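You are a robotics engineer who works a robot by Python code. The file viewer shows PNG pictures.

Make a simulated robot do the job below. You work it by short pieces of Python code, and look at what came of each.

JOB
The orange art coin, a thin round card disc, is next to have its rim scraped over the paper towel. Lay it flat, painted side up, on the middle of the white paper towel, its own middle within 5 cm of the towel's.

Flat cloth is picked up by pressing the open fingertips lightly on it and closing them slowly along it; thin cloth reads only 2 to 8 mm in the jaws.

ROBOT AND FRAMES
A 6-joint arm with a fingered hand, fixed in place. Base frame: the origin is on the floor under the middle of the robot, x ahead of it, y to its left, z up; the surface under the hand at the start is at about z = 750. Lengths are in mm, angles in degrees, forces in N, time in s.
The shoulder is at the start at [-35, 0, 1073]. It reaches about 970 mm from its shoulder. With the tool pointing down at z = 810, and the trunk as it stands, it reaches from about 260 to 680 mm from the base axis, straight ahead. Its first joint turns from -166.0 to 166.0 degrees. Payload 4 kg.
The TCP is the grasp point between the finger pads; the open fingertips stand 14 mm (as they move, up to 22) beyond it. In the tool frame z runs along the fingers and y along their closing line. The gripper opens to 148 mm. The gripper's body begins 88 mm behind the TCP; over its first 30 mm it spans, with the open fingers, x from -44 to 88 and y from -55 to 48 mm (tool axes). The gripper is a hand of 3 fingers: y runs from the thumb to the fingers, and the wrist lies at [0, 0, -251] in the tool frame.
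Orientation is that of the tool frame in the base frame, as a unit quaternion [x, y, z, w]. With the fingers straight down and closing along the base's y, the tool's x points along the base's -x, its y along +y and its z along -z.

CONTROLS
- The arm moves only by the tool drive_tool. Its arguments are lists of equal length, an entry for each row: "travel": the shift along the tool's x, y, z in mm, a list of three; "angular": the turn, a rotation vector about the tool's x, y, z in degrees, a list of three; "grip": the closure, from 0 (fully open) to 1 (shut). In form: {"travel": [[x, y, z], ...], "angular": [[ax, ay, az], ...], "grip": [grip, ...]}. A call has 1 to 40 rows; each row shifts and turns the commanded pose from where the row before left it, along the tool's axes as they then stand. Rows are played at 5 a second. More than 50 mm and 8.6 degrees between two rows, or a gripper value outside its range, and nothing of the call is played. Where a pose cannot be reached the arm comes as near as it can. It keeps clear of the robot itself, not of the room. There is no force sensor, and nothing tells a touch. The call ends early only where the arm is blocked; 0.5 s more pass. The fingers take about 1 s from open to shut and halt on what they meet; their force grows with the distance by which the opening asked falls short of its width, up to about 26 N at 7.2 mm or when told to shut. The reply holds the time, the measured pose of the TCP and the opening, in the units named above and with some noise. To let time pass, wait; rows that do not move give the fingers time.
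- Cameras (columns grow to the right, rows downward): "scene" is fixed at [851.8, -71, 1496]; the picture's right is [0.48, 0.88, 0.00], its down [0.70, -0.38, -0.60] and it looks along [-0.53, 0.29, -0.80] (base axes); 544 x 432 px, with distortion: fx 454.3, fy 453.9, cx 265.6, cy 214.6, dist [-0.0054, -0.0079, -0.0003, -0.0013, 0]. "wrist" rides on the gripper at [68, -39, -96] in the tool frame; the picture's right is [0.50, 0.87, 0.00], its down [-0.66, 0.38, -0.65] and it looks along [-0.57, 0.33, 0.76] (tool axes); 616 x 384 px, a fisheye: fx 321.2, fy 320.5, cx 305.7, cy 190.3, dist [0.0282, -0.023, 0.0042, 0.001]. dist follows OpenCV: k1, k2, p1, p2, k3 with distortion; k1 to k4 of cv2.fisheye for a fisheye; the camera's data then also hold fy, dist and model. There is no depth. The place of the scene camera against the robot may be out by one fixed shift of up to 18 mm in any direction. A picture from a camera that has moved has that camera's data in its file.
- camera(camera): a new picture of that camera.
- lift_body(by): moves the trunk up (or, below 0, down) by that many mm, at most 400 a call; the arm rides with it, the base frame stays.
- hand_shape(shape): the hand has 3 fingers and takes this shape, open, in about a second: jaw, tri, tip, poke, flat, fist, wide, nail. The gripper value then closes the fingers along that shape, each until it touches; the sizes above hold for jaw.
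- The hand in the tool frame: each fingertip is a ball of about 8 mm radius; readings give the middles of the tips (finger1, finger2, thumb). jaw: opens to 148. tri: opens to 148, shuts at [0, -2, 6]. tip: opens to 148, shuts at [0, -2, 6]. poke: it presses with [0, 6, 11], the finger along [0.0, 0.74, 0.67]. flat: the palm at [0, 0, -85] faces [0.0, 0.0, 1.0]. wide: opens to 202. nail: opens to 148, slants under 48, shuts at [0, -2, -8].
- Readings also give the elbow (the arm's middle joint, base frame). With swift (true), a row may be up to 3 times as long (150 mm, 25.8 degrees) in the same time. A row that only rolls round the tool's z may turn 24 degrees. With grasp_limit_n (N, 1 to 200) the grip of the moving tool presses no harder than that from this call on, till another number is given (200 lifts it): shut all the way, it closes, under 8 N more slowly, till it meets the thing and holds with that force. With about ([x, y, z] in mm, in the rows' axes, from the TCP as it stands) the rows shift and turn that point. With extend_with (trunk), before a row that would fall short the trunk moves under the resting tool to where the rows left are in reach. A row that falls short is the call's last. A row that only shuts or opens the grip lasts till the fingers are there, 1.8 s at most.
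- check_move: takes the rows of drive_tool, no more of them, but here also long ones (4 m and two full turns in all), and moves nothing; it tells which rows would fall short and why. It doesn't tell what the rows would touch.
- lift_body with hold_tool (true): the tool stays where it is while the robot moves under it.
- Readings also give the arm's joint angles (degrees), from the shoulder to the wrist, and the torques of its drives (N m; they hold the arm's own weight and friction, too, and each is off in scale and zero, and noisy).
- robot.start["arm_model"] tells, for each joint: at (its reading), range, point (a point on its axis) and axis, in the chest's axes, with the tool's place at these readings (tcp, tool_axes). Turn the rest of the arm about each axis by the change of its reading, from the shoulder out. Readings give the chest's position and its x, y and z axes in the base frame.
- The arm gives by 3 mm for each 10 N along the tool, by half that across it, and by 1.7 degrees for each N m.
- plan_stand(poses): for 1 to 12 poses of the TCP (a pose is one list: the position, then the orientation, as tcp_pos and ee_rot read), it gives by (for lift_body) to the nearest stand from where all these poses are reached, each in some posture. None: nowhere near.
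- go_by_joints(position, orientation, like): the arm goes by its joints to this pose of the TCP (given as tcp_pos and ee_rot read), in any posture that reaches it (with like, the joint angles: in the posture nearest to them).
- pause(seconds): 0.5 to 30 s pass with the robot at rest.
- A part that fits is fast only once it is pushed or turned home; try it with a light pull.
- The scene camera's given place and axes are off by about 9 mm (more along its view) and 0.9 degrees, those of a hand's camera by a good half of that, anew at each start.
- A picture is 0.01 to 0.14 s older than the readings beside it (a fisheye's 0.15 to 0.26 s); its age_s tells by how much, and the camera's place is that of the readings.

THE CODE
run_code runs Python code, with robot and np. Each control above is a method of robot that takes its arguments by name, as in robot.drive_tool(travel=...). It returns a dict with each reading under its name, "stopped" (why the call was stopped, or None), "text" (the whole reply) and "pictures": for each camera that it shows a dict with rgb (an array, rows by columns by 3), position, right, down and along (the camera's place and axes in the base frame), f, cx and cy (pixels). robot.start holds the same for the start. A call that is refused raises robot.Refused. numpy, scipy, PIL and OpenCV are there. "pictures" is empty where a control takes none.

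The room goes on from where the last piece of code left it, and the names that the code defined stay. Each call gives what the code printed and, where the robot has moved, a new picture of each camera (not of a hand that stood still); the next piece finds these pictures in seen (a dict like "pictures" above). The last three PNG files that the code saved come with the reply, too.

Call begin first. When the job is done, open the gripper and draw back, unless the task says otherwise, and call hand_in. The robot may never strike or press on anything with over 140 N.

Request:
begin()

```text
The code runs in /workdir/runs/start0.
time: 0.0
tcp_pos: [370.8, 333.8, 994.4]
ee_rot: [0.0, 1.0, 0.0, -0.001]
opening: 148.1
shape: jaw
fingertips: [[71.8, 40.6, 6.0], [-71.2, 40.6, 6.0], [0.2, -82.0, 6.2]]
joint angles: [-42.0, 20.3, 0.0, 92.5, -7.5, 60.2, -44.7]
joint torques: [-3.5, -17.21, 1.02, -8.28, 0.08, -0.15, 0.0]
elbow: [141.0, 110.9, 1383.4]
trunk travel left (down, up): [-225.0, 92.0]
chest position: [-63.6, 0.3, 1077.4]
chest axes: [[0.9857, 0.0004, -0.1686], [-0.0004, 1.0, 0.0], [0.1686, 0.0001, 0.9857]]
at 0 s; pictures: scene, wrist
```

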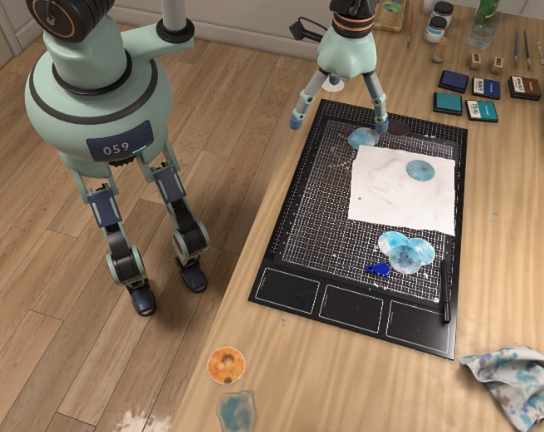

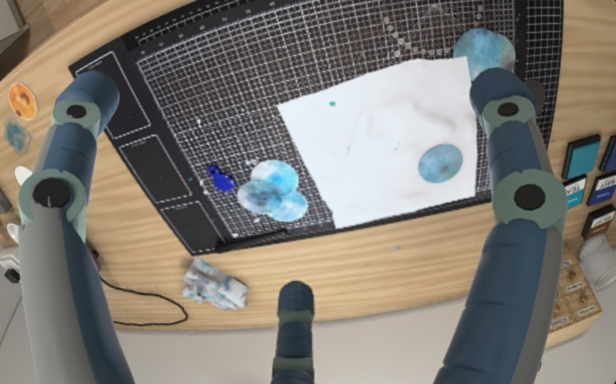

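```python
import numpy as np, cv2
from PIL import Image
s=robot.start
print({k:v for k,v in s.items() if k not in('pictures','text')})
for c,p in s['pictures'].items():
    print(c,{k:v for k,v in p.items() if k!='rgb'})
    Image.fromarray(p['rgb']).resize((p['rgb'].shape[1]*3,p['rgb'].shape[0]*3),Image.LANCZOS).save(f'{c}_big.png')
```

```text
{'stopped': None, 'time': 0.0, 'tcp_pos': [370.8, 333.8, 994.4], 'ee_rot': [0.0, 1.0, 0.0, -0.001], 'opening': 148.1, 'shape': 'jaw', 'fingertips': [[71.8, 40.6, 6.0], [-71.2, 40.6, 6.0], [0.2, -82.0, 6.2]], 'joint angles': [-42.0, 20.3, 0.0, 92.5, -7.5, 60.2, -44.7], 'joint torques': [-3.5, -17.21, 1.02, -8.28, 0.08, -0.15, 0.0], 'elbow': [141.0, 110.9, 1383.4], 'trunk travel left (down, up)': [-225.0, 92.0], 'chest position': [-63.6, 0.3, 1077.4], 'chest axes': [[0.9857, 0.0004, -0.1686], [-0.0004, 1.0, 0.0], [0.1686, 0.0001, 0.9857]], 'arm_model': {'at': [-41.99, 20.29, 0.0, 92.48, -7.48, 60.2, -44.67], 'range': [[-164.0, 164.0], [-84.0, 118.0], [0.0, 0.0], [2.0, 147.0], [-164.0, 164.0], [-115.0, 115.0], [-172.0, 172.0]], 'point': [[30.0, 0.0, -167.5], [30.0, 0.0, 0.0], [59.0, 26.1, 105.4], [153.0, 110.7, 338.0], [239.7, 188.8, 330.3], [400.8, 333.7, 239.3], [412.6, 333.7, 170.3]], 'axis': [[0.0, 0.0, -1.0], [-0.669, 0.7433, 0.0], [0.0, 0.0, 0.0], [-0.669, 0.7433, 0.0], [0.6854, 0.6169, -0.3869], [-0.7007, 0.7033, -0.12], [0.1688, -0.0001, -0.9857]], 'slides': [False, False, False, False, False, False, False], 'tcp': [443.1, 333.7, -7.7], 'tool_axes': [[-0.9857, 0.0004, -0.1688], [0.0004, 1.0, 0.0], [0.1688, -0.0001, -0.9857]]}}
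scene {'position': array([ 851.8,  -71. , 1496. ]), 'right': array([0.4798, 0.8774, 0.    ]), 'down': array([ 0.7027, -0.3842, -0.5989]), 'along': array([-0.5254,  0.2873, -0.8009]), 'f': 454.3, 'cx': 265.6, 'cy': 214.6, 'fy': 453.9, 'dist': array([-0.0054, -0.0079, -0.0003, -0.0013,  0.    ]), 'model': 'radial', 'age_s': 0.057}
wrist {'position': array([ 303.2,  295.4, 1092.1]), 'right': array([-4.997e-01,  8.662e-01,  3.000e-04]), 'down': array([0.6542, 0.3772, 0.6556]), 'along': array([ 0.5679,  0.3278, -0.7551]), 'f': 321.2, 'cx': 305.7, 'cy': 190.3, 'fy': 320.5, 'dist': array([ 0.0282, -0.023 ,  0.0042,  0.001 ]), 'model': 'fisheye', 'age_s': 0.225}
at 0 s; pictures: scene_big.png, wrist_big.png
```

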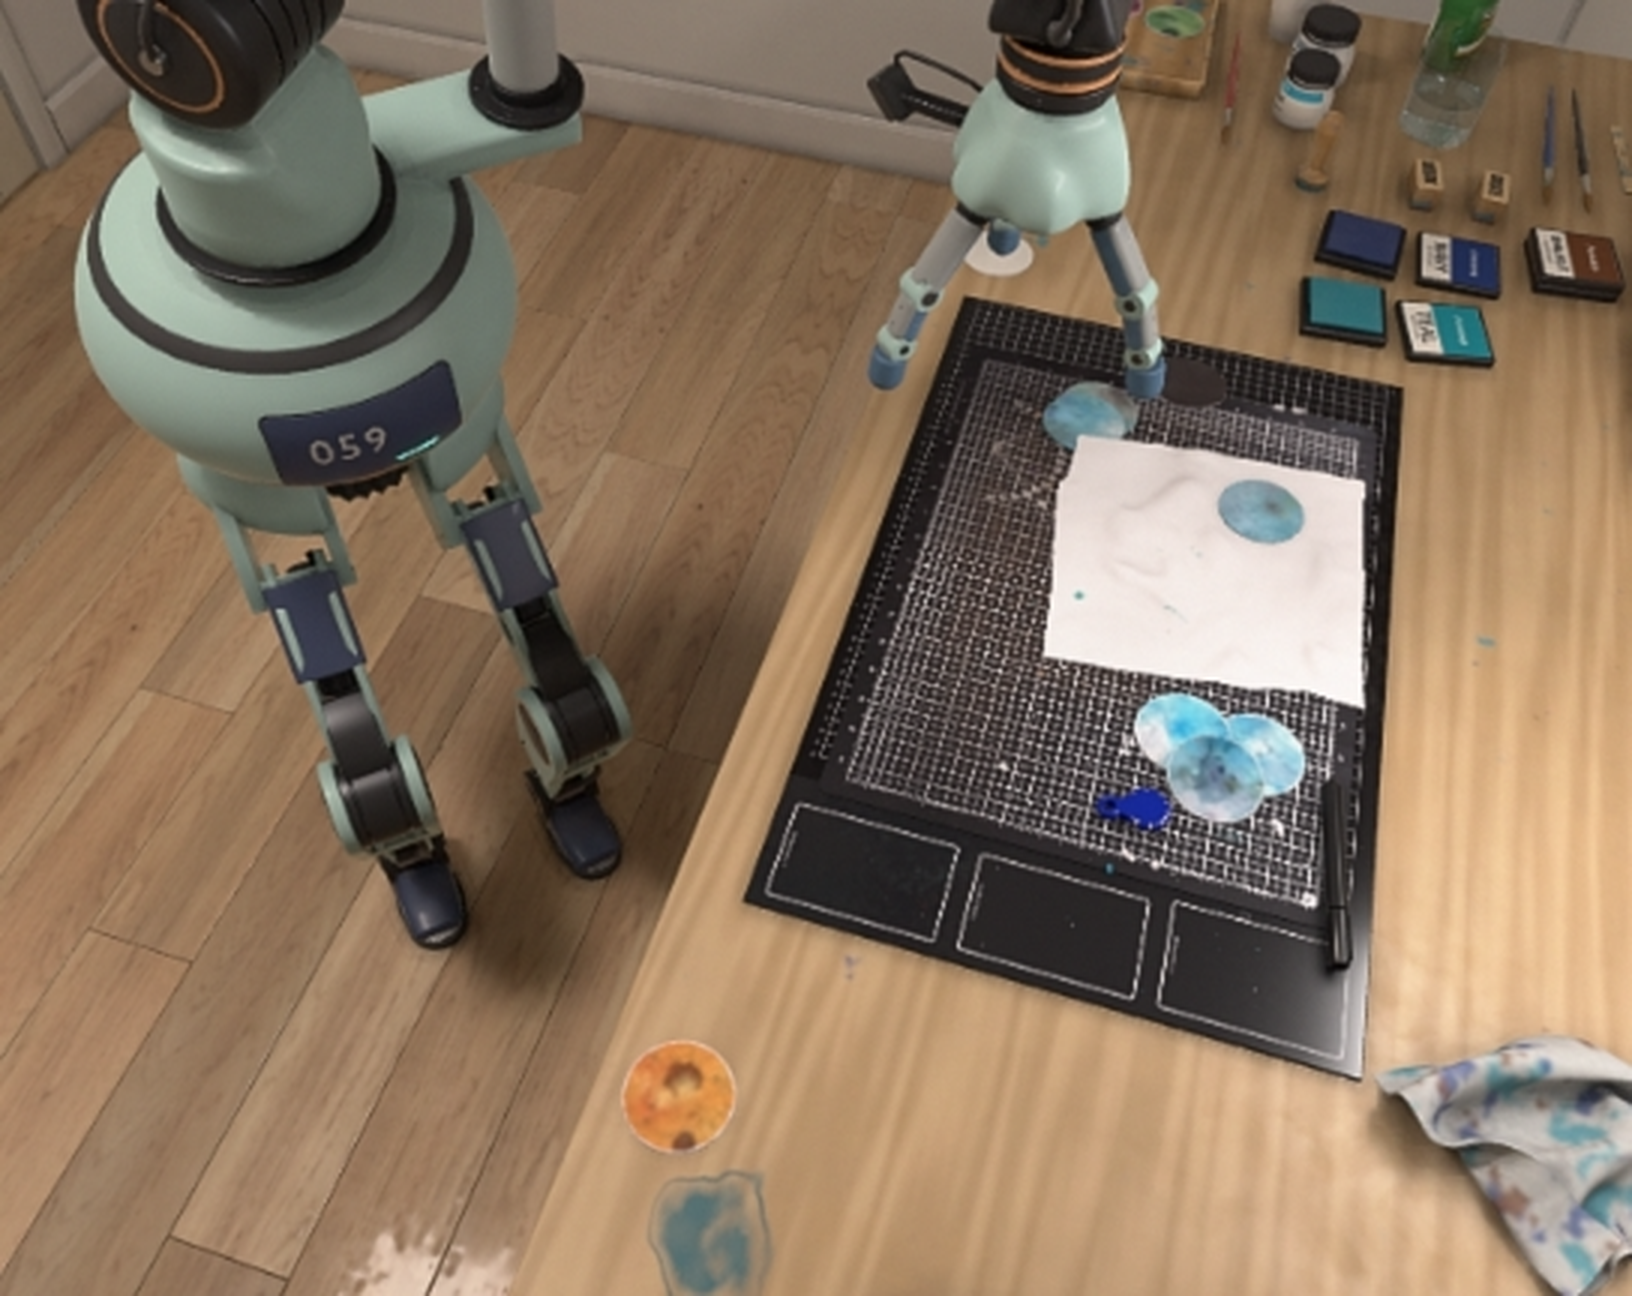

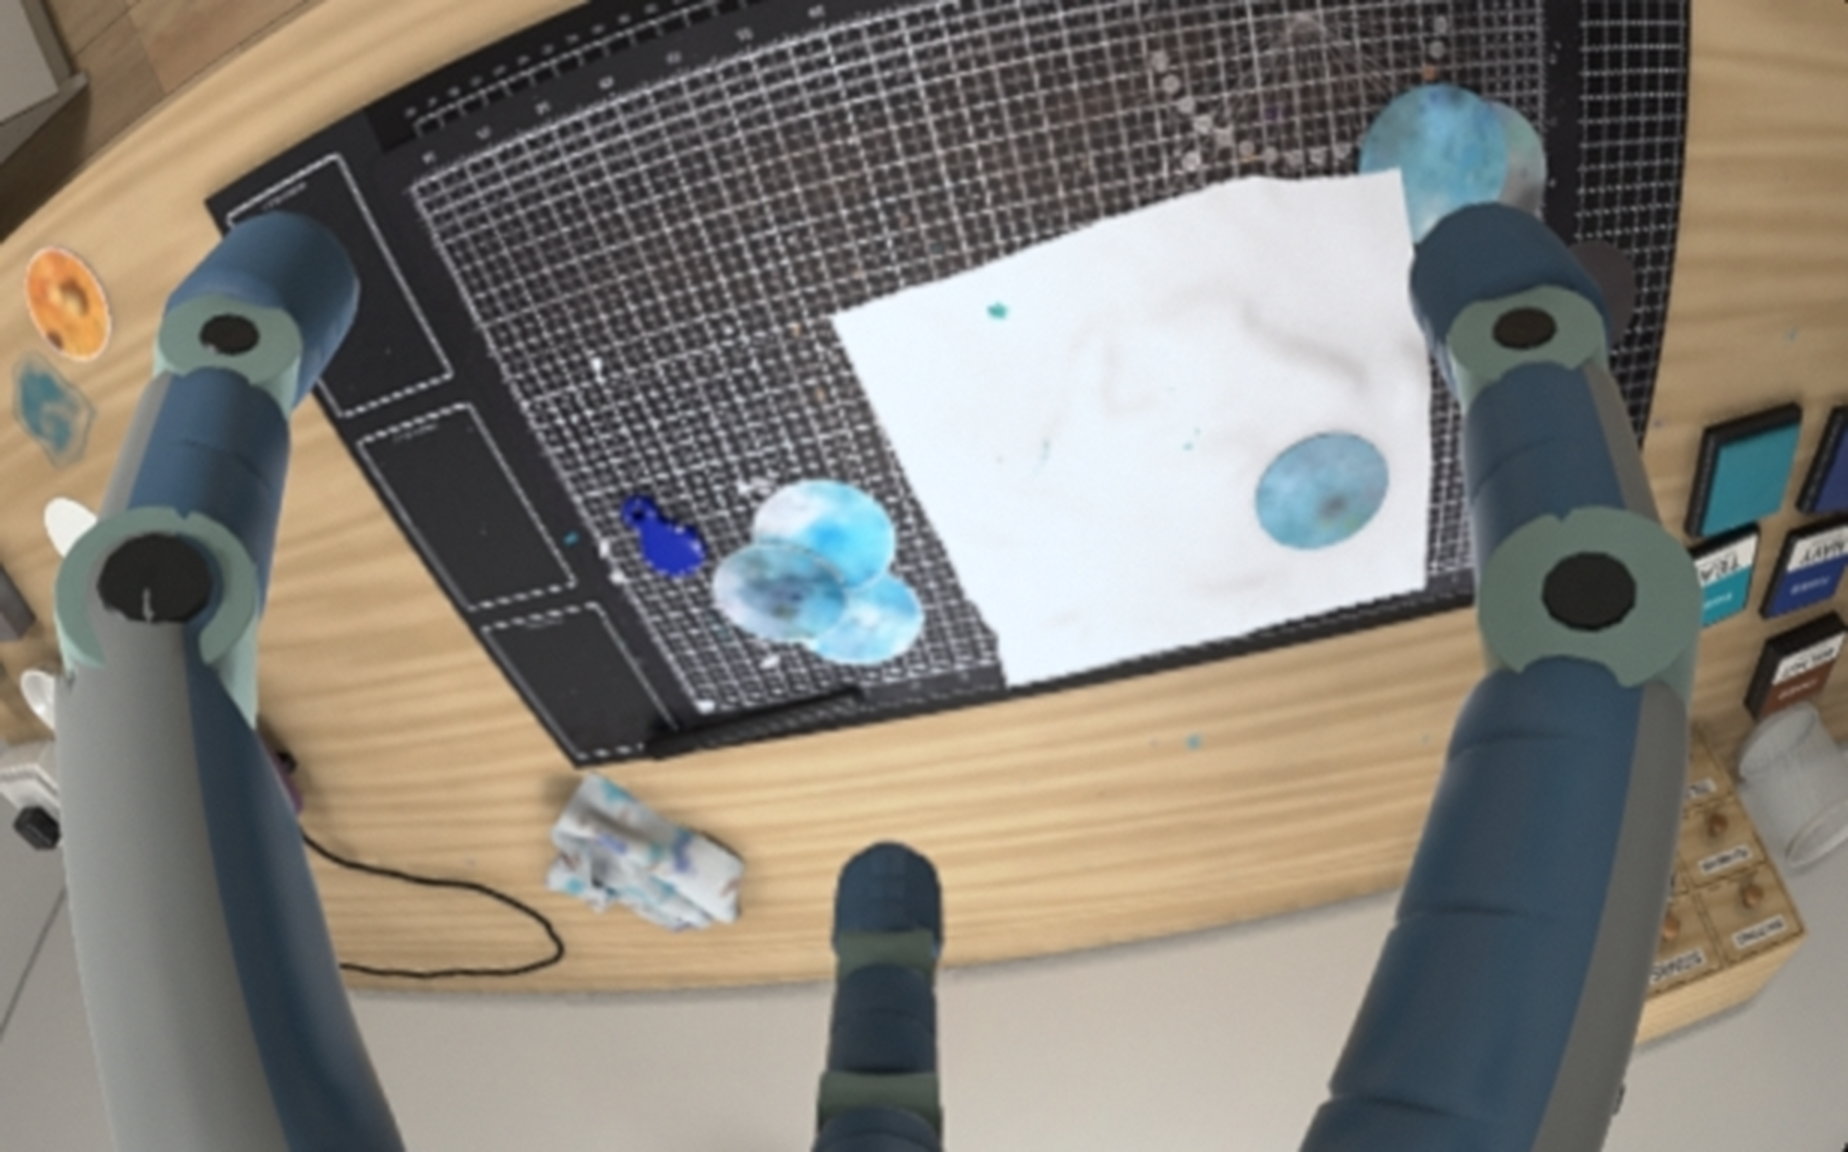

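```python
from scipy.spatial.transform import Rotation as Rot
def K(p): return np.array([[p['f'],0,p['cx']],[0,p['fy'],p['cy']],[0,0,1.]])
def Rc(p): return np.array([p['right'],p['down'],p['along']],float)
def ray(p,uv):
    uv=np.array(uv,float).reshape(-1,1,2)
    if p['model']=='fisheye': n=cv2.fisheye.undistortPoints(uv,K(p),np.array(p['dist'],float))
    else: n=cv2.undistortPoints(uv,K(p),np.array(p['dist'],float))
    n=n.reshape(-1,2); d=np.c_[n,np.ones(len(n))]@Rc(p)
    return d/np.linalg.norm(d,axis=1)[:,None]
def bp(p,uv,z=750):
    d=ray(p,uv); o=np.array(p['position'],float)
    return o+d*((z-o[2])/d[:,2])[:,None]
def proj(p,P):
    P=np.array(P,float).reshape(-1,3); c=(P-p['position'])@Rc(p).T
    if p['model']=='fisheye':
        r=np.hypot(c[:,0],c[:,1])+1e-9; th=np.arctan2(r,c[:,2]); k=p['dist']
        td=th*(1+k[0]*th**2+k[1]*th**4+k[2]*th**6+k[3]*th**8)
        return np.c_[p['f']*td*c[:,0]/r+p['cx'],p['fy']*td*c[:,1]/r+p['cy']]
    uv,_=cv2.projectPoints(c,np.zeros(3),np.zeros(3),K(p),np.array(p['dist'],float))
    return uv.reshape(-1,2)
def top(p,x0,x1,y0,y1,z=750,sc=2,grid=50,name=None):
    # picture: right = +x, up = +y
    xs=np.arange(x0,x1,1/sc); ys=np.arange(y1,y0,-1/sc)
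    X,Y=np.meshgrid(xs,ys); uv=proj(p,np.c_[X.ravel(),Y.ravel(),np.full(X.size,z)]).astype(np.float32)
    im=cv2.remap(p['rgb'],uv[:,0].reshape(X.shape),uv[:,1].reshape(X.shape),cv2.INTER_CUBIC)
    if grid:
        for x in range(int(np.ceil(x0/grid)*grid),int(x1),grid):
            u=int((x-x0)*sc); cv2.line(im,(u,0),(u,12),(255,0,0),1); cv2.putText(im,str(x),(u-10,25),0,0.4,(255,0,0),1)
            for y in range(int(np.ceil(y0/grid)*grid),int(y1),grid):
                v=int((y1-y)*sc); cv2.drawMarker(im,(u,v),(255,0,0),cv2.MARKER_CROSS,7,1)
        for y in range(int(np.ceil(y0/grid)*grid),int(y1),grid):
            v=int((y1-y)*sc); cv2.putText(im,str(y),(2,v+4),0,0.4,(255,0,0),1)
    if name: Image.fromarray(im).save(name)
    return im
P0=robot.start['pictures']
top(P0['scene'],100,850,-250,750,sc=1.3,name='ts.png')
top(P0['wrist'],100,850,-250,750,sc=1.3,name='tw.png')
print(bp(P0['scene'],[[679/3-.33,1096/3-.33]]),bp(P0['wrist'],[[68/3-.33,303/3-.33]]))
```

```text
[[602.41109404  -8.68402612 750.        ]] [[617.38681559  -6.9945819  750.        ]]
at 0 s; pictures: ts.png, tw.png
```

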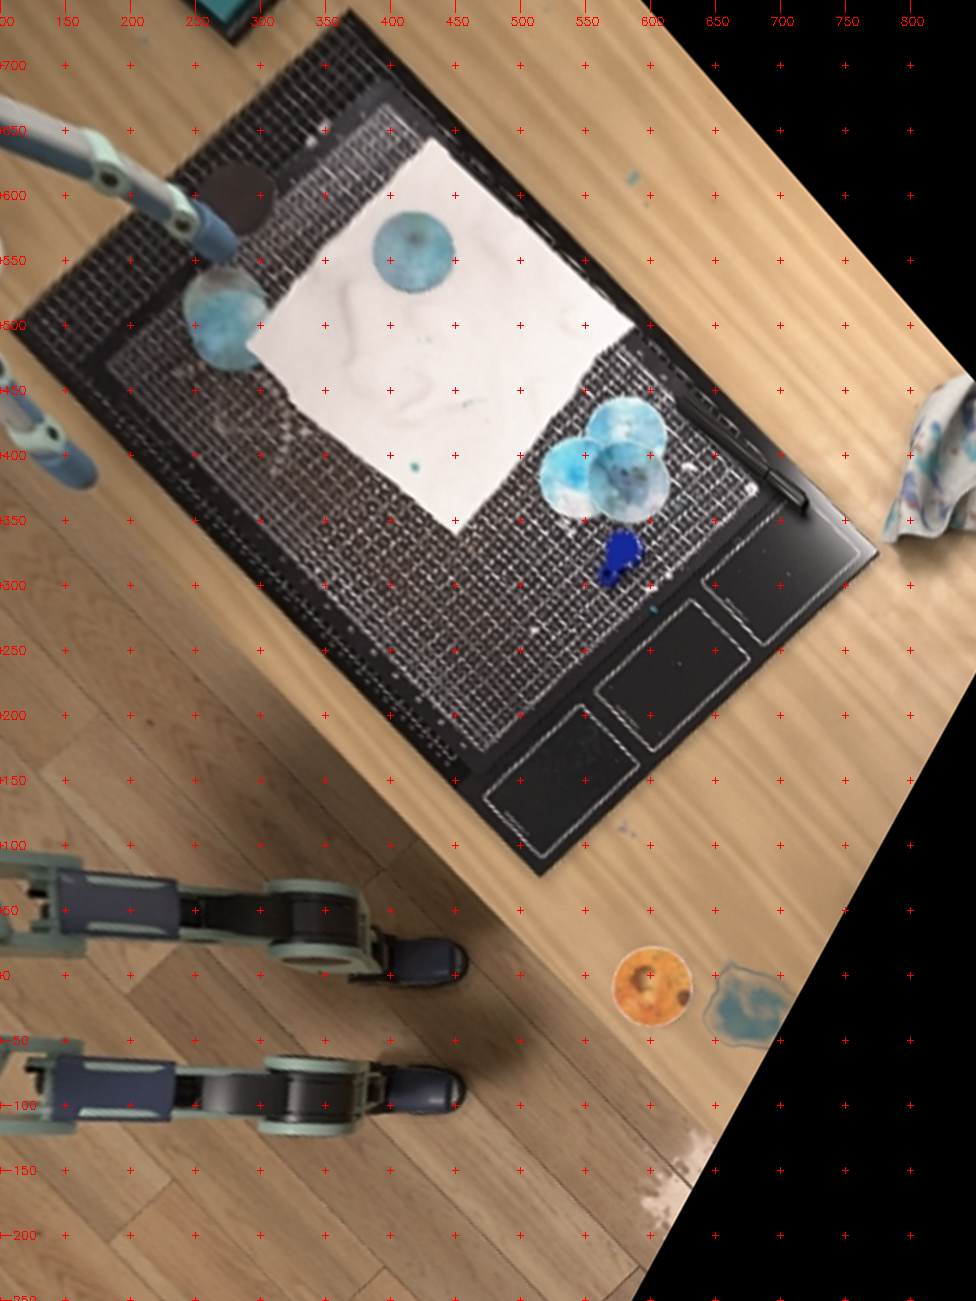

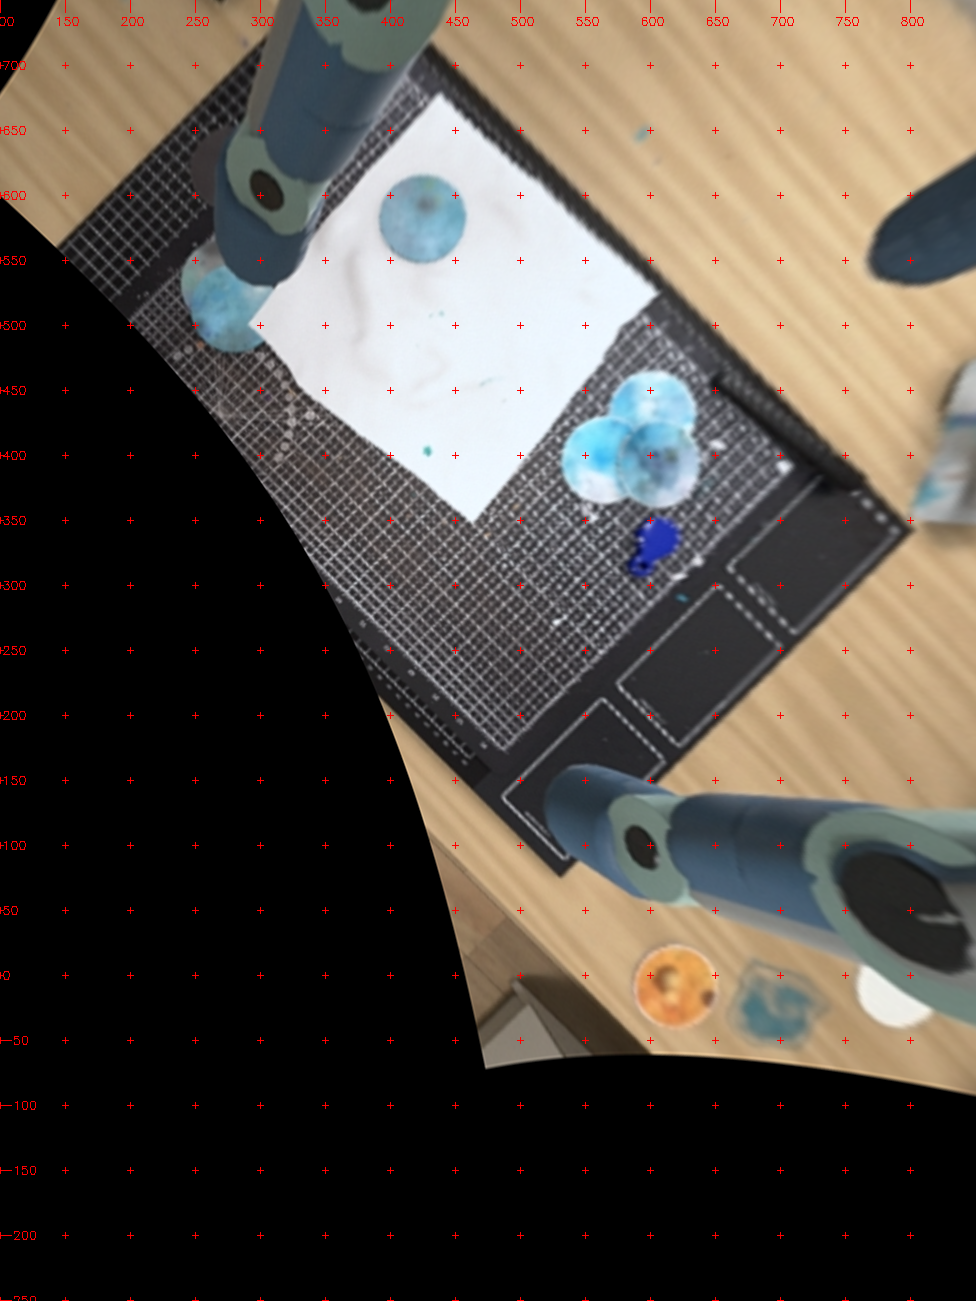

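```python
st={'r':robot.start,'grip':0.0}
def pose(r=None):
    r=r or st['r']; return np.array(r['tcp_pos'],float),Rot.from_quat(r['ee_rot'])
def rows_to(p0,R0,p1,R1,step=30,astep=6):
    rv=(R0.inv()*R1).as_rotvec(); n=int(max(1,np.ceil(np.linalg.norm(p1-p0)/step),np.ceil(np.degrees(np.linalg.norm(rv))/astep)))
    T=[];A=[]
    for i in range(n):
        Ri=R0*Rot.from_rotvec(rv*i/n)
        T.append(Ri.inv().apply((p1-p0)/n).tolist()); A.append(np.degrees(rv/n).tolist())
    return T,A
def show(r):
    print('t',r['time'],'stop',r['stopped'],'tcp',r['tcp_pos'],'q',r['ee_rot'],'open',r['opening'],'\n  tips',r['fingertips'],'\n  j',r['joint angles'],'tq',r['joint torques'])
def goto(p1,R1=None,grip=None,step=30,astep=6,v=True,**kw):
    p0,R0=pose(); p1=np.array(p1,float); R1=R0 if R1 is None else R1
    if grip is not None: st['grip']=grip
    T,A=rows_to(p0,R0,p1,R1,step,astep)
    for i in range(0,len(T),40):
        r=robot.drive_tool(travel=T[i:i+40],angular=A[i:i+40],grip=[st['grip']]*len(T[i:i+40]),**kw); st['r']=r
        if r['stopped']: break
    if v: show(r)
    return r
def chk(p1,R1=None,step=30,astep=6):
    p0,R0=pose(); R1=R0 if R1 is None else R1
    T,A=rows_to(p0,R0,np.array(p1,float),R1,step,astep)
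    return robot.check_move(travel=T,angular=A,grip=[st['grip']]*len(T))['text']
def down(yaw): return Rot.from_euler('z',yaw,degrees=True)*Rot.from_quat([0,1,0,0])
views=[]
def snap(cam='wrist',keep=True):
    st['r']=robot.pause(seconds=0.5)
    r=robot.camera(camera=cam)
    p=r['pictures'][cam]
    if keep and cam=='wrist': views.append((p,r.get('tcp_pos',st['r']['tcp_pos']),r.get('ee_rot',st['r']['ee_rot'])))
    return p
p=snap()
print(chk([480,200,950],down(0)))
r=goto([480,200,950],down(0))
print(r['text'])
p=snap()
print(robot.camera(camera='wrist')['text'])
```

```text
every row is in reach
fingertips at the last pose, as now bent (base frame): [[409.0, 241.0, 945.0], [551.0, 241.0, 945.0], [480.0, 118.0, 945.0]]
t 2.2 stop None tcp [480.1, 199.4, 951.9] q [0.0, 1.0, 0.001, -0.002] open 148.1 
  tips [[71.8, 40.6, 6.0], [-71.2, 40.6, 6.0], [0.2, -82.0, 6.2]] 
  j [-22.2, 25.3, 0.0, 88.9, -4.2, 56.9, -65.8] tq [-2.96, -19.14, 1.02, -7.82, 0.04, -0.24, -0.05]
time: 2.2
tcp_pos: [480.1, 199.4, 951.9]
ee_rot: [0.0, 1.0, 0.001, -0.002]
opening: 148.1
shape: jaw
fingertips: [[71.8, 40.6, 6.0], [-71.2, 40.6, 6.0], [0.2, -82.0, 6.2]]
joint angles: [-22.2, 25.3, 0.0, 88.9, -4.2, 56.9, -65.8]
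joint torques: [-2.96, -19.14, 1.02, -7.82, 0.04, -0.24, -0.05]
elbow: [197.8, 73.1, 1358.1]
joints allow a turn about the tool's z of: [230.0, -100.0]
trunk travel left (down, up): [-225.0, 92.0]
chest position: [-63.7, 0.5, 1077.4]
chest axes: [[0.9857, 0.0, -0.1685], [0.0, 1.0, -0.0002], [0.1685, 0.0001, 0.9857]]
taken
at 3 s; pictures: scene, wrist
```

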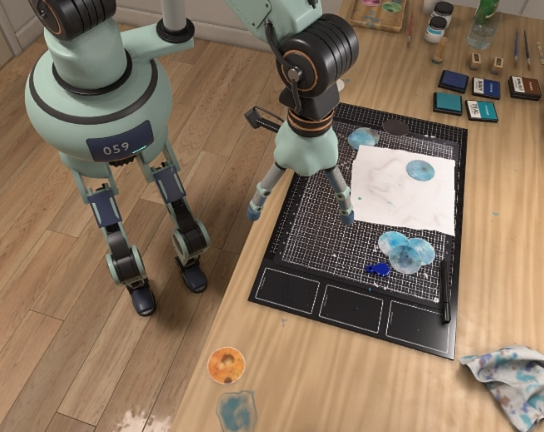

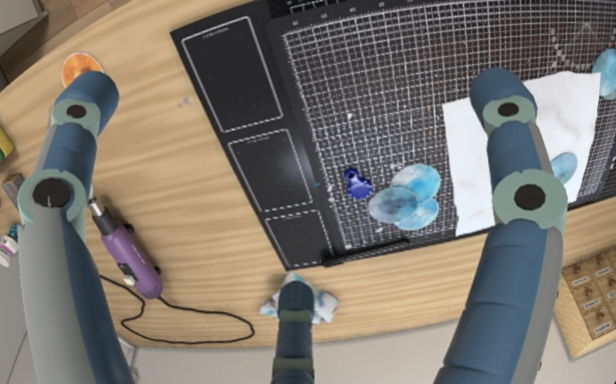

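```python
for pos,yaw in [([480,60,930],0),([560,60,900],-45),([600,60,880],-90),([540,-40,880],0),([580,-20,880],50)]:
    print(chk(pos,down(yaw)))
    r=goto(pos,down(yaw))
    if r['stopped']: break
    snap()
ims=[v[0]['rgb'] for v in views[1:]]
while len(ims)<6: ims.append(ims[0]*0)
Image.fromarray(np.vstack([np.hstack(ims[i:i+2]) for i in (0,2,4)])).save('m.png')
```

```text
every row is in reach
fingertips at the last pose, as now bent (base frame): [[409.0, 101.0, 923.0], [551.0, 101.0, 923.0], [480.0, -22.0, 923.0]]
t 4.1 stop None tcp [481.6, 58.3, 928.9] q [0.0, 1.0, 0.001, -0.001] open 148.1 
  tips [[71.8, 40.6, 6.0], [-71.2, 40.6, 6.0], [0.2, -82.0, 6.2]] 
  j [-6.7, 22.1, 0.0, 97.9, -1.3, 50.4, -82.6] tq [-2.03, -17.17, 0.73, -7.8, 0.01, -0.09, 0.02]
every row is in reach
fingertips at the last pose, as now bent (base frame): [[538.0, 141.0, 895.0], [638.0, 41.0, 895.0], [501.0, 4.0, 894.0]]
t 6.5 stop None tcp [560.9, 61.2, 900.7] q [0.383, 0.924, 0.001, 0.002] open 148.1 
  tips [[71.8, 40.6, 6.0], [-71.2, 40.6, 6.0], [0.2, -82.0, 6.2]] 
  j [-6.2, 34.7, 0.0, 79.6, -1.3, 55.7, -38.1] tq [-0.89, -21.22, 1.01, -7.88, 0.06, -0.12, -0.04]
every row is in reach
fingertips at the last pose, as now bent (base frame): [[639.0, 132.0, 874.0], [639.0, -10.0, 874.0], [516.0, 61.0, 874.0]]
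t 9.2 stop None tcp [596.6, 60.4, 880.9] q [0.707, 0.707, 0.001, 0.001] open 148.1 
  tips [[71.8, 40.6, 6.0], [-71.2, 40.6, 6.0], [0.2, -82.0, 6.2]] 
  j [-5.6, 42.0, 0.0, 69.0, -1.1, 59.2, 6.1] tq [-1.83, -22.82, 1.11, -8.13, 0.06, -0.08, -0.02]
every row is in reach
fingertips at the last pose, as now bent (base frame): [[470.0, 2.0, 874.0], [612.0, 1.0, 874.0], [541.0, -122.0, 874.0]]
t 13.0 stop None tcp [539.7, -41.1, 880.3] q [0.0, 1.0, 0.001, -0.001] open 148.1 
  tips [[71.8, 40.6, 6.0], [-71.2, 40.6, 6.0], [0.2, -82.0, 6.2]] 
  j [4.2, 33.6, 0.0, 85.8, 1.0, 51.0, -94.8] tq [-1.58, -20.86, 1.31, -8.23, -0.04, -0.13, 0.03]
every row is in reach
fingertips at the last pose, as now bent (base frame): [[504.0, -47.0, 874.0], [596.0, 62.0, 874.0], [644.0, -72.0, 874.0]]
t 15.8 stop None tcp [582.5, -17.4, 879.9] q [-0.422, 0.907, -0.003, -0.002] open 148.1 
  tips [[71.8, 40.6, 6.0], [-71.2, 40.6, 6.0], [0.2, -82.0, 6.2]] 
  j [1.5, 39.3, 0.0, 74.6, -0.1, 56.5, -141.4] tq [-0.48, -22.91, 0.97, -7.66, 0.13, -0.24, -0.01]
at 16 s; pictures: scene, wrist, m.png
```

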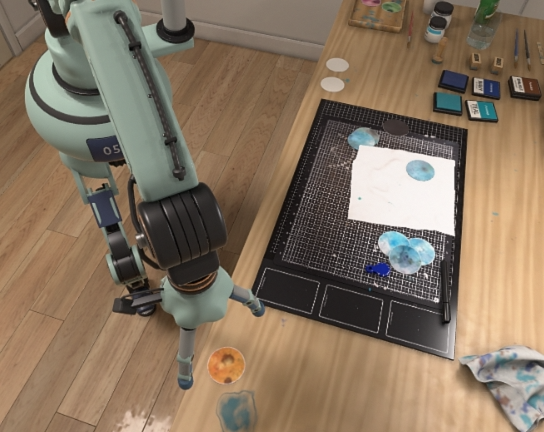

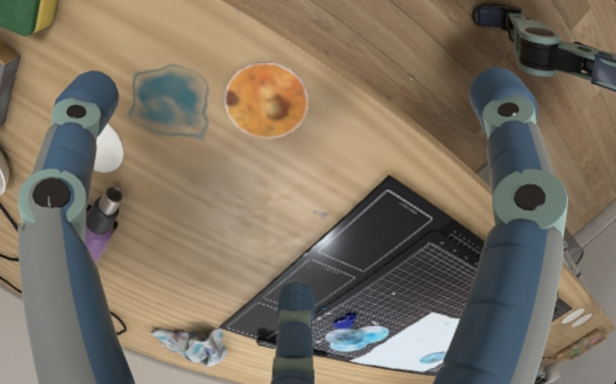

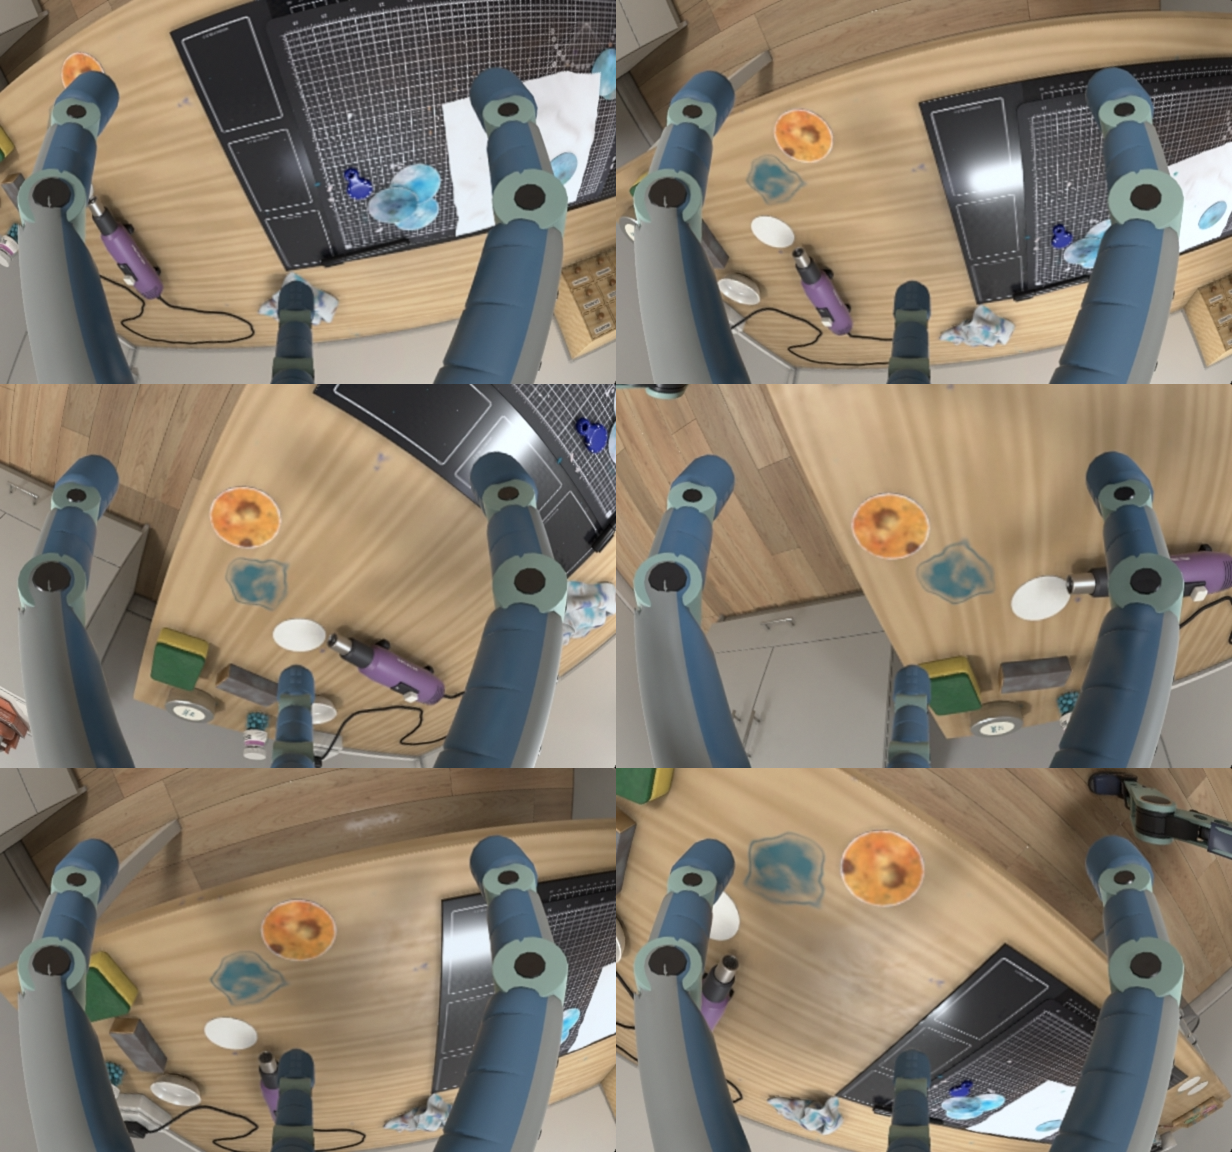

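```python
for v in views: print(v[1],v[2],v[0]['position'], Rot.from_quat(v[2]).inv().apply(v[0]['position']-np.array(v[1])).round(1))
def crop(p,c,h=55,sc=5):
    x,y=int(c[0]),int(c[1]); im=np.pad(p['rgb'],((h,h),(h,h),(0,0)))[y:y+2*h,x:x+2*h]
    return cv2.resize(im,None,fx=sc,fy=sc,interpolation=cv2.INTER_CUBIC)
cs=[crop(v[0],proj(v[0],[605,-8,760])[0],sc=4) for v in views[1:]]
Image.fromarray(np.vstack([np.hstack(cs[:3]),np.hstack(cs[3:6])])).save('c.png')
```

```text
[370.9, 333.6, 994.4] [0.0, 1.0, 0.0, -0.001] [ 303.3  295.3 1092.1] [ 67.8 -38.3 -97.6]
[479.9, 199.6, 952.1] [0.0, 1.0, 0.0, -0.001] [ 411.5  159.7 1049.8] [ 68.6 -39.9 -97.6]
[481.7, 58.6, 928.8] [0.0, 1.0, 0.0, -0.001] [ 413.3   18.2 1025.9] [ 68.6 -40.4 -97. ]
[560.7, 60.9, 900.6] [0.382, 0.924, 0.002, 0.002] [481.8  82.2 995.6] [ 70.7 -40.1 -95.4]
[596.6, 60.5, 880.7] [0.706, 0.708, 0.001, 0.001] [555.9 127.6 978.6] [ 67.2 -40.2 -98. ]
[540.0, -40.9, 880.2] [0.001, 1.0, 0.001, -0.001] [471.8 -79.9 976.6] [ 68.3 -38.9 -96.3]
[582.2, -17.7, 880.2] [-0.421, 0.907, -0.003, -0.001] [565.8 -95.4 976.2] [ 70.3 -38.1 -95.5]
at 16 s; pictures: c.png
```

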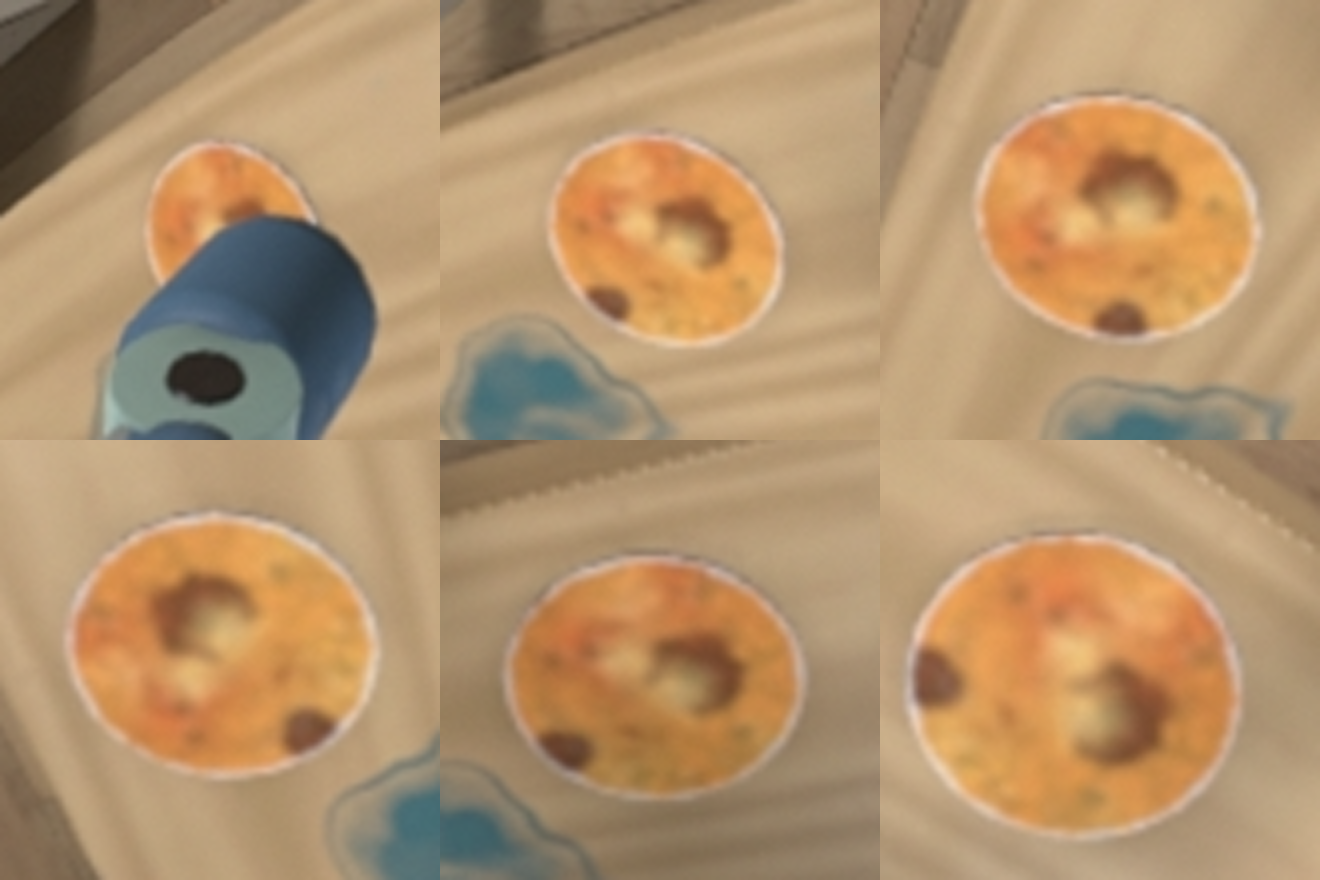

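```python
from scipy.optimize import least_squares
from scipy.ndimage import map_coordinates
def coin_edge(p,guess,n=60):
    rgb=p['rgb'].astype(float); hsv=cv2.cvtColor(p['rgb'],cv2.COLOR_RGB2HSV)
    m=((hsv[...,1]>135)&(hsv[...,0]<24)&(hsv[...,2]>110)).astype(np.uint8)
    m=cv2.morphologyEx(m,cv2.MORPH_CLOSE,np.ones((5,5),np.uint8))
    nl,lab,stt,cen=cv2.connectedComponentsWithStats(m)
    g=proj(p,guess)[0]
    k=min([i for i in range(1,nl) if stt[i,4]>150],key=lambda i:np.linalg.norm(cen[i]-g))
    cnt=cv2.convexHull(np.argwhere(lab==k)[:,::-1].astype(np.int32))
    (cx,cy),(a,b),ang=cv2.fitEllipse(cnt); ang=np.radians(ang); pts=[]
    for t in np.linspace(0,2*np.pi,n,endpoint=False):
        e=np.array([a/2*np.cos(t),b/2*np.sin(t)]); e=np.array([[np.cos(ang),-np.sin(ang)],[np.sin(ang),np.cos(ang)]])@e
        L=np.linalg.norm(e); u=e/L; s=np.arange(L-3,L+4,0.1)
        pr=map_coordinates(rgb[...,2]+0.5*rgb[...,0],[cy+u[1]*s,cx+u[0]*s],order=3,mode='nearest')
        i=np.argmax(pr)
        if 3<i<len(s)-4: pts.append([cx+u[0]*s[i],cy+u[1]*s[i]])
    return np.array(pts)
def corr(p,x):
    q=dict(p); R=Rc(p); u,_,vt=np.linalg.svd(R); R=u@vt
    q['position']=np.array(p['position'])+x[:3]@R
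    R2=Rot.from_rotvec(np.radians(x[3:6])).as_matrix().T@R
    q['right'],q['down'],q['along']=R2; return q
E={i:coin_edge(views[i][0],[605,-8,760]) for i in (0,2,3,4,5,6)}
def res(x):
    out=[]
    for i,e in E.items():
        q=corr(views[i][0],x[4:]); P=bp(q,e,x[2]); out.append((np.linalg.norm(P[:,:2]-x[:2],axis=1)-x[3])*(0.15 if i else 0.05))
    out.append(x[4:7]/4); out.append(x[7:]/0.4)
    return np.concatenate(out)
f=least_squares(res,[605,-8,760,31,0,0,0,0,0,0],loss='soft_l1'); print(f.x.round(2),np.sqrt(np.diag(np.linalg.inv(f.jac.T@f.jac))).round(2))
def fitc(P):
    A=np.c_[2*P[:,:2],np.ones(len(P))]; s=np.linalg.lstsq(A,(P[:,:2]**2).sum(1),rcond=None)[0]; return np.r_[s[:2],np.sqrt(s[2]+s[0]**2+s[1]**2)]
for i,e in E.items(): print(i,len(e),fitc(bp(corr(views[i][0],f.x[4:]),e,f.x[2])).round(2),fitc(bp(views[i][0],e,f.x[2])).round(2))
cal=f.x[4:]; zt=f.x[2]
ims=[top(corr(views[i][0],cal),450,800,-120,230,z=zt,sc=1.3) for i in (0,2,3,4,5,6)]
Image.fromarray(np.vstack([np.hstack(ims[:3]),np.hstack(ims[3:6])])).save('c.png')
```

```text
[ 6.0769e+02 -2.6900e+00  7.5741e+02  3.0890e+01  5.1800e+00 -1.0500e+00
 -8.0000e-01  1.6000e-01 -6.0000e-02 -1.0000e-02] [0.79 0.8  5.29 0.53 1.65 3.2  3.45 0.39 0.35 0.28]
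0 59 [6.0831e+02 3.2000e-01 3.0620e+01] [612.96  -2.7   30.62]
2 60 [608.53  -2.96  30.87] [613.11  -6.16  30.93]
3 60 [606.17  -1.16  30.71] [607.06  -6.58  30.79]
4 60 [607.69  -3.8   31.17] [604.51  -8.2   31.25]
5 60 [608.33  -2.78  30.82] [612.74  -5.9   30.92]
6 60 [607.62  -3.04  30.84] [612.89  -1.87  30.9 ]
at 16 s; pictures: c.png
```

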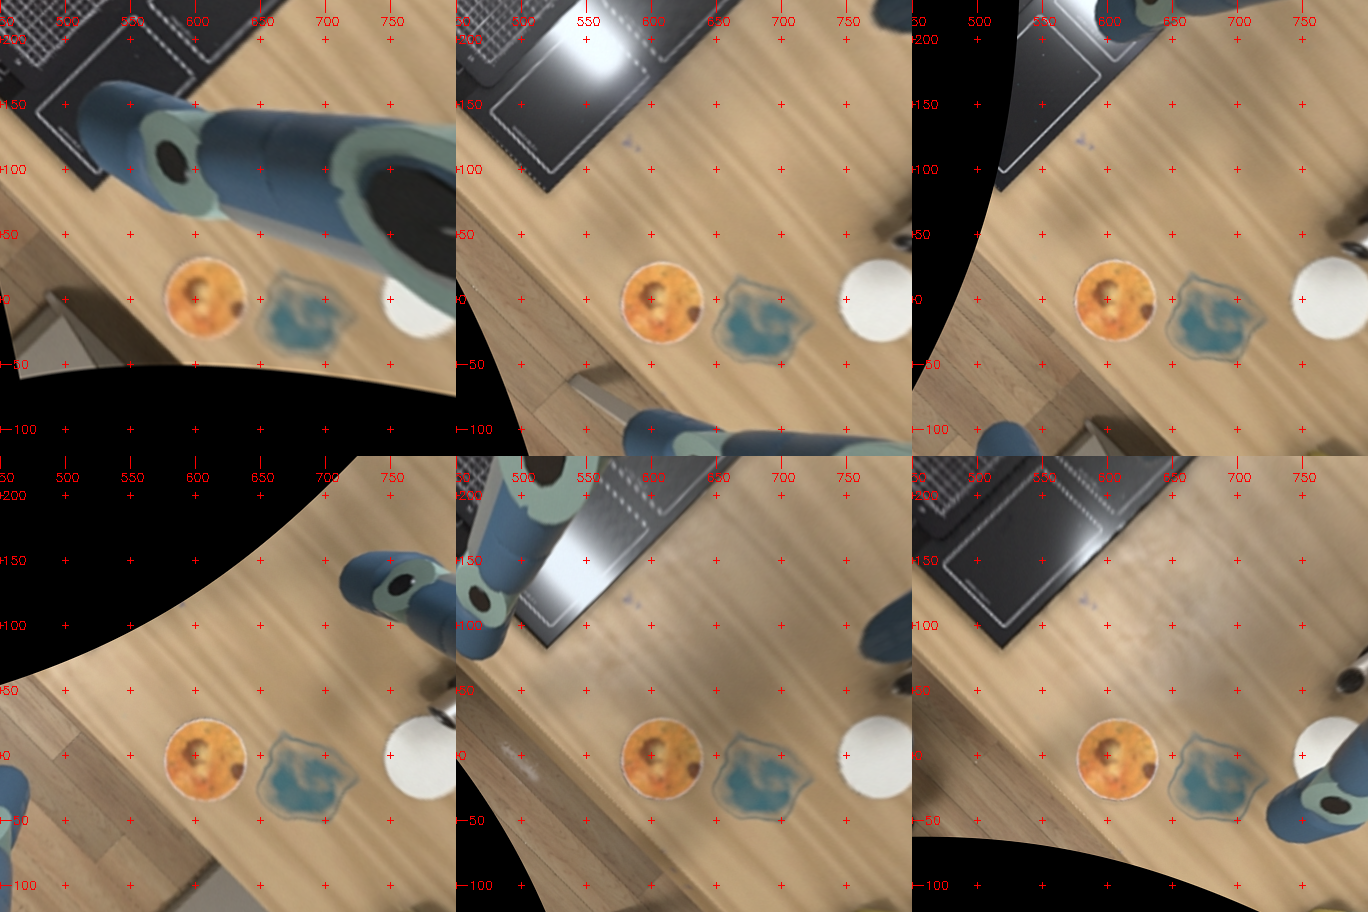

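```python
def grip(g,n=1,**kw):
    st['grip']=g
    r=robot.drive_tool(travel=[[0,0,0]]*n,angular=[[0,0,0]]*n,grip=[g]*n,**kw); st['r']=r; return r
ims=[];FT=[]
for g in (0.3,0.5,0.7,0.8,0.87,0.93,1.0):
    r=grip(g,2); print(g,r['opening'],r['fingertips'])
    p=snap(keep=False); FT.append((p,st['r']['fingertips']))
    if g in (0.5,0.8,0.87,1.0): ims.append(p['rgb'])
Image.fromarray(np.vstack([np.hstack(ims[:2]),np.hstack(ims[2:])])).save('m.png')
n_in=np.array([0.70,0.714,0]); n_in/=np.linalg.norm(n_in)
def side(nv,tilt):
    t=np.radians(tilt); z=nv*np.cos(t)+np.array([0,0,-1])*np.sin(t); y=np.array([0,0,-1])*np.cos(t)-nv*np.sin(t)
    return Rot.from_matrix(np.c_[np.cross(y,z),y,z])
for tl in (0,10):
    print(robot.plan_stand(poses=[[556,-55,757]+side(n_in,tl).as_quat().tolist(),[520,-90,757]+side(n_in,tl).as_quat().tolist(),[420,460,790]+side(n_in,40).as_quat().tolist()])['text'])
print(chk([500,-110,860],side(n_in,0)))
```

```text
0.3 103.6 [[51.3, 30.1, 6.6], [-51.2, 29.1, 5.8], [0.0, -58.5, 5.9]]
0.5 73.4 [[39.0, 21.4, 5.7], [-38.9, 21.4, 6.1], [-0.2, -45.3, 5.9]]
0.7 43.8 [[25.6, 13.9, 4.4], [-25.8, 15.2, 4.6], [0.4, -29.6, 5.4]]
0.8 30.4 [[19.3, 11.5, 5.6], [-19.5, 11.8, 5.5], [-0.6, -22.1, 5.9]]
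0.87 20.7 [[15.3, 8.4, 4.4], [-15.2, 8.8, 5.4], [0.5, -17.0, 4.3]]
0.93 10.5 [[8.3, 4.6, 5.2], [-9.7, 4.8, 5.2], [-0.5, -11.9, 5.1]]
1.0 0.1 [[5.5, 3.7, 6.2], [-4.9, 3.2, 5.9], [0.3, -5.8, 5.0]]
by: 0.0
by: 0.0
would fall short: row 5, 6, 7, 8, 9, 10, 11, 12, 13, 14, 15, 16, 17, 18, 19, 20 (row 5: joint 6 at its end (1 is at the shoulder); short by 6.0 mm and 5.0 degrees; another posture of the arm reaches the last pose; with extend_with the robot looks for a place from which the rows are in reach)
fingertips at the last pose, as now bent (base frame): [[507.0, -111.0, 857.0], [500.0, -104.0, 857.0], [503.0, -108.0, 866.0]]
at 29 s; pictures: scene, wrist, m.png
```

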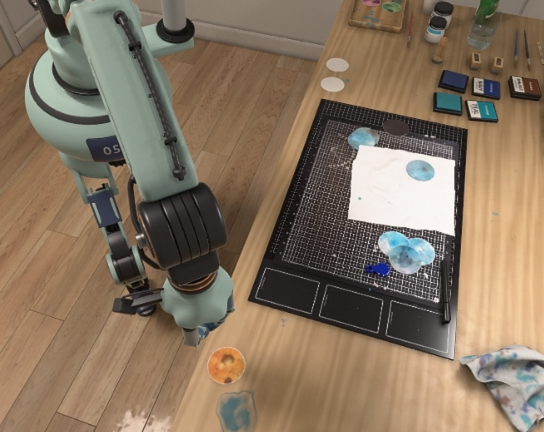

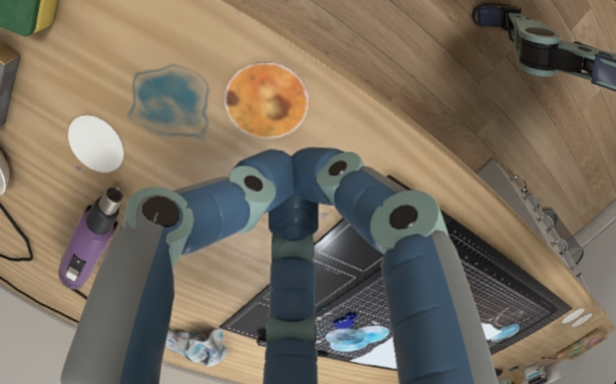

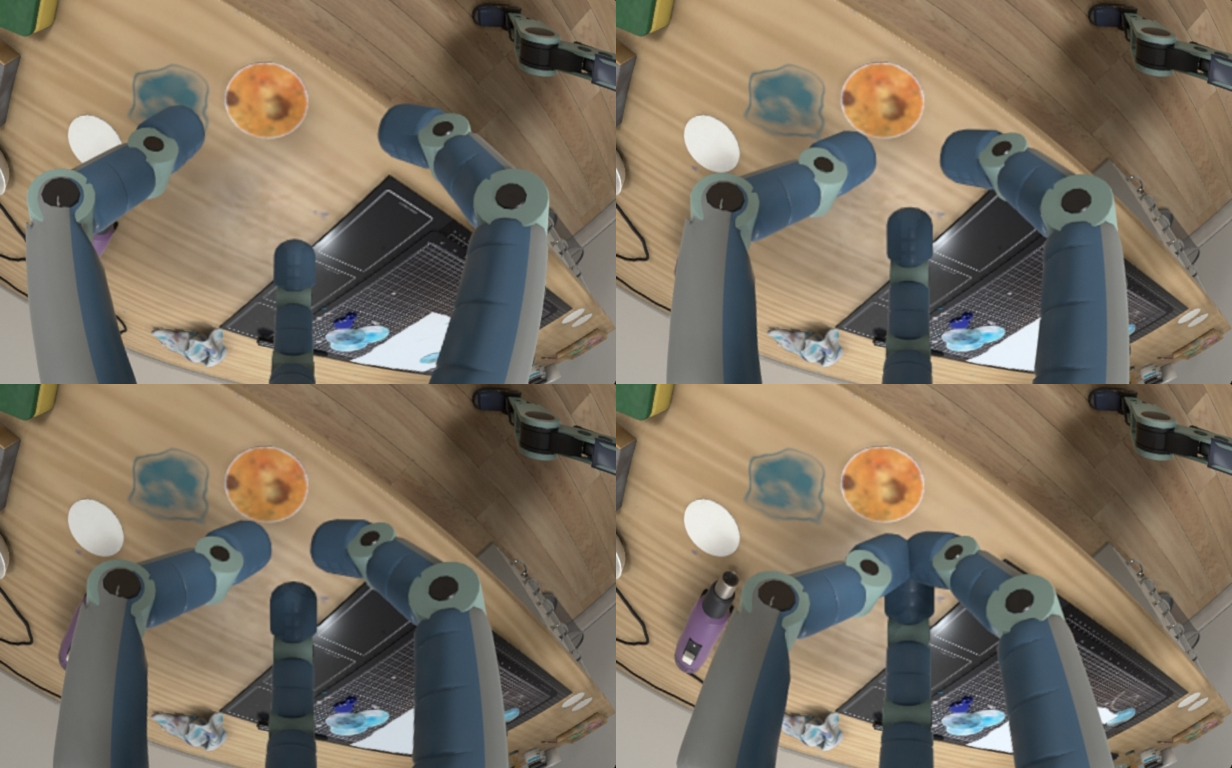

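```python
ims=[]
st['r']=robot.hand_shape(shape='nail'); st['grip']=0; print(st['r']['fingertips'])
for g in (0.5,0.57,0.7,1.0):
    r=grip(g,2); print('nail',g,r['opening'],r['fingertips'])
    p=snap(keep=False); ims.append(p['rgb'])
st['r']=robot.hand_shape(shape='tip'); st['grip']=0
for g in (0.8,1.0):
    r=grip(g,2); print('tip',g,r['opening'],r['fingertips'])
    p=snap(keep=False); ims.append(p['rgb'])
Image.fromarray(np.vstack([np.hstack(ims[:2]),np.hstack(ims[2:4]),np.hstack(ims[4:])])).save('m.png')
```

```text
[[64.0, 37.4, 9.3], [-64.9, 36.7, 8.9], [-0.1, -76.5, 7.2]]
nail 0.5 73.2 [[38.6, 20.8, 5.3], [-39.4, 22.1, 5.3], [-0.2, -45.6, 6.2]]
nail 0.57 63.3 [[32.5, 18.5, 1.1], [-33.4, 19.1, 1.7], [-0.2, -38.3, 2.0]]
nail 0.7 45.4 [[25.5, 14.0, -8.0], [-25.0, 13.9, -7.7], [0.4, -30.4, -8.3]]
nail 1.0 0.0 [[5.0, 1.4, -8.0], [-4.8, 2.1, -8.8], [-0.3, -7.1, -9.0]]
tip 0.8 30.2 [[19.3, 11.3, 4.6], [-18.7, 11.4, 4.4], [0.1, -23.3, 6.8]]
tip 1.0 0.1 [[5.4, 4.5, 5.8], [-5.4, 3.7, 6.8], [-0.5, -4.0, 6.1]]
at 46 s; pictures: scene, wrist, m.png
```

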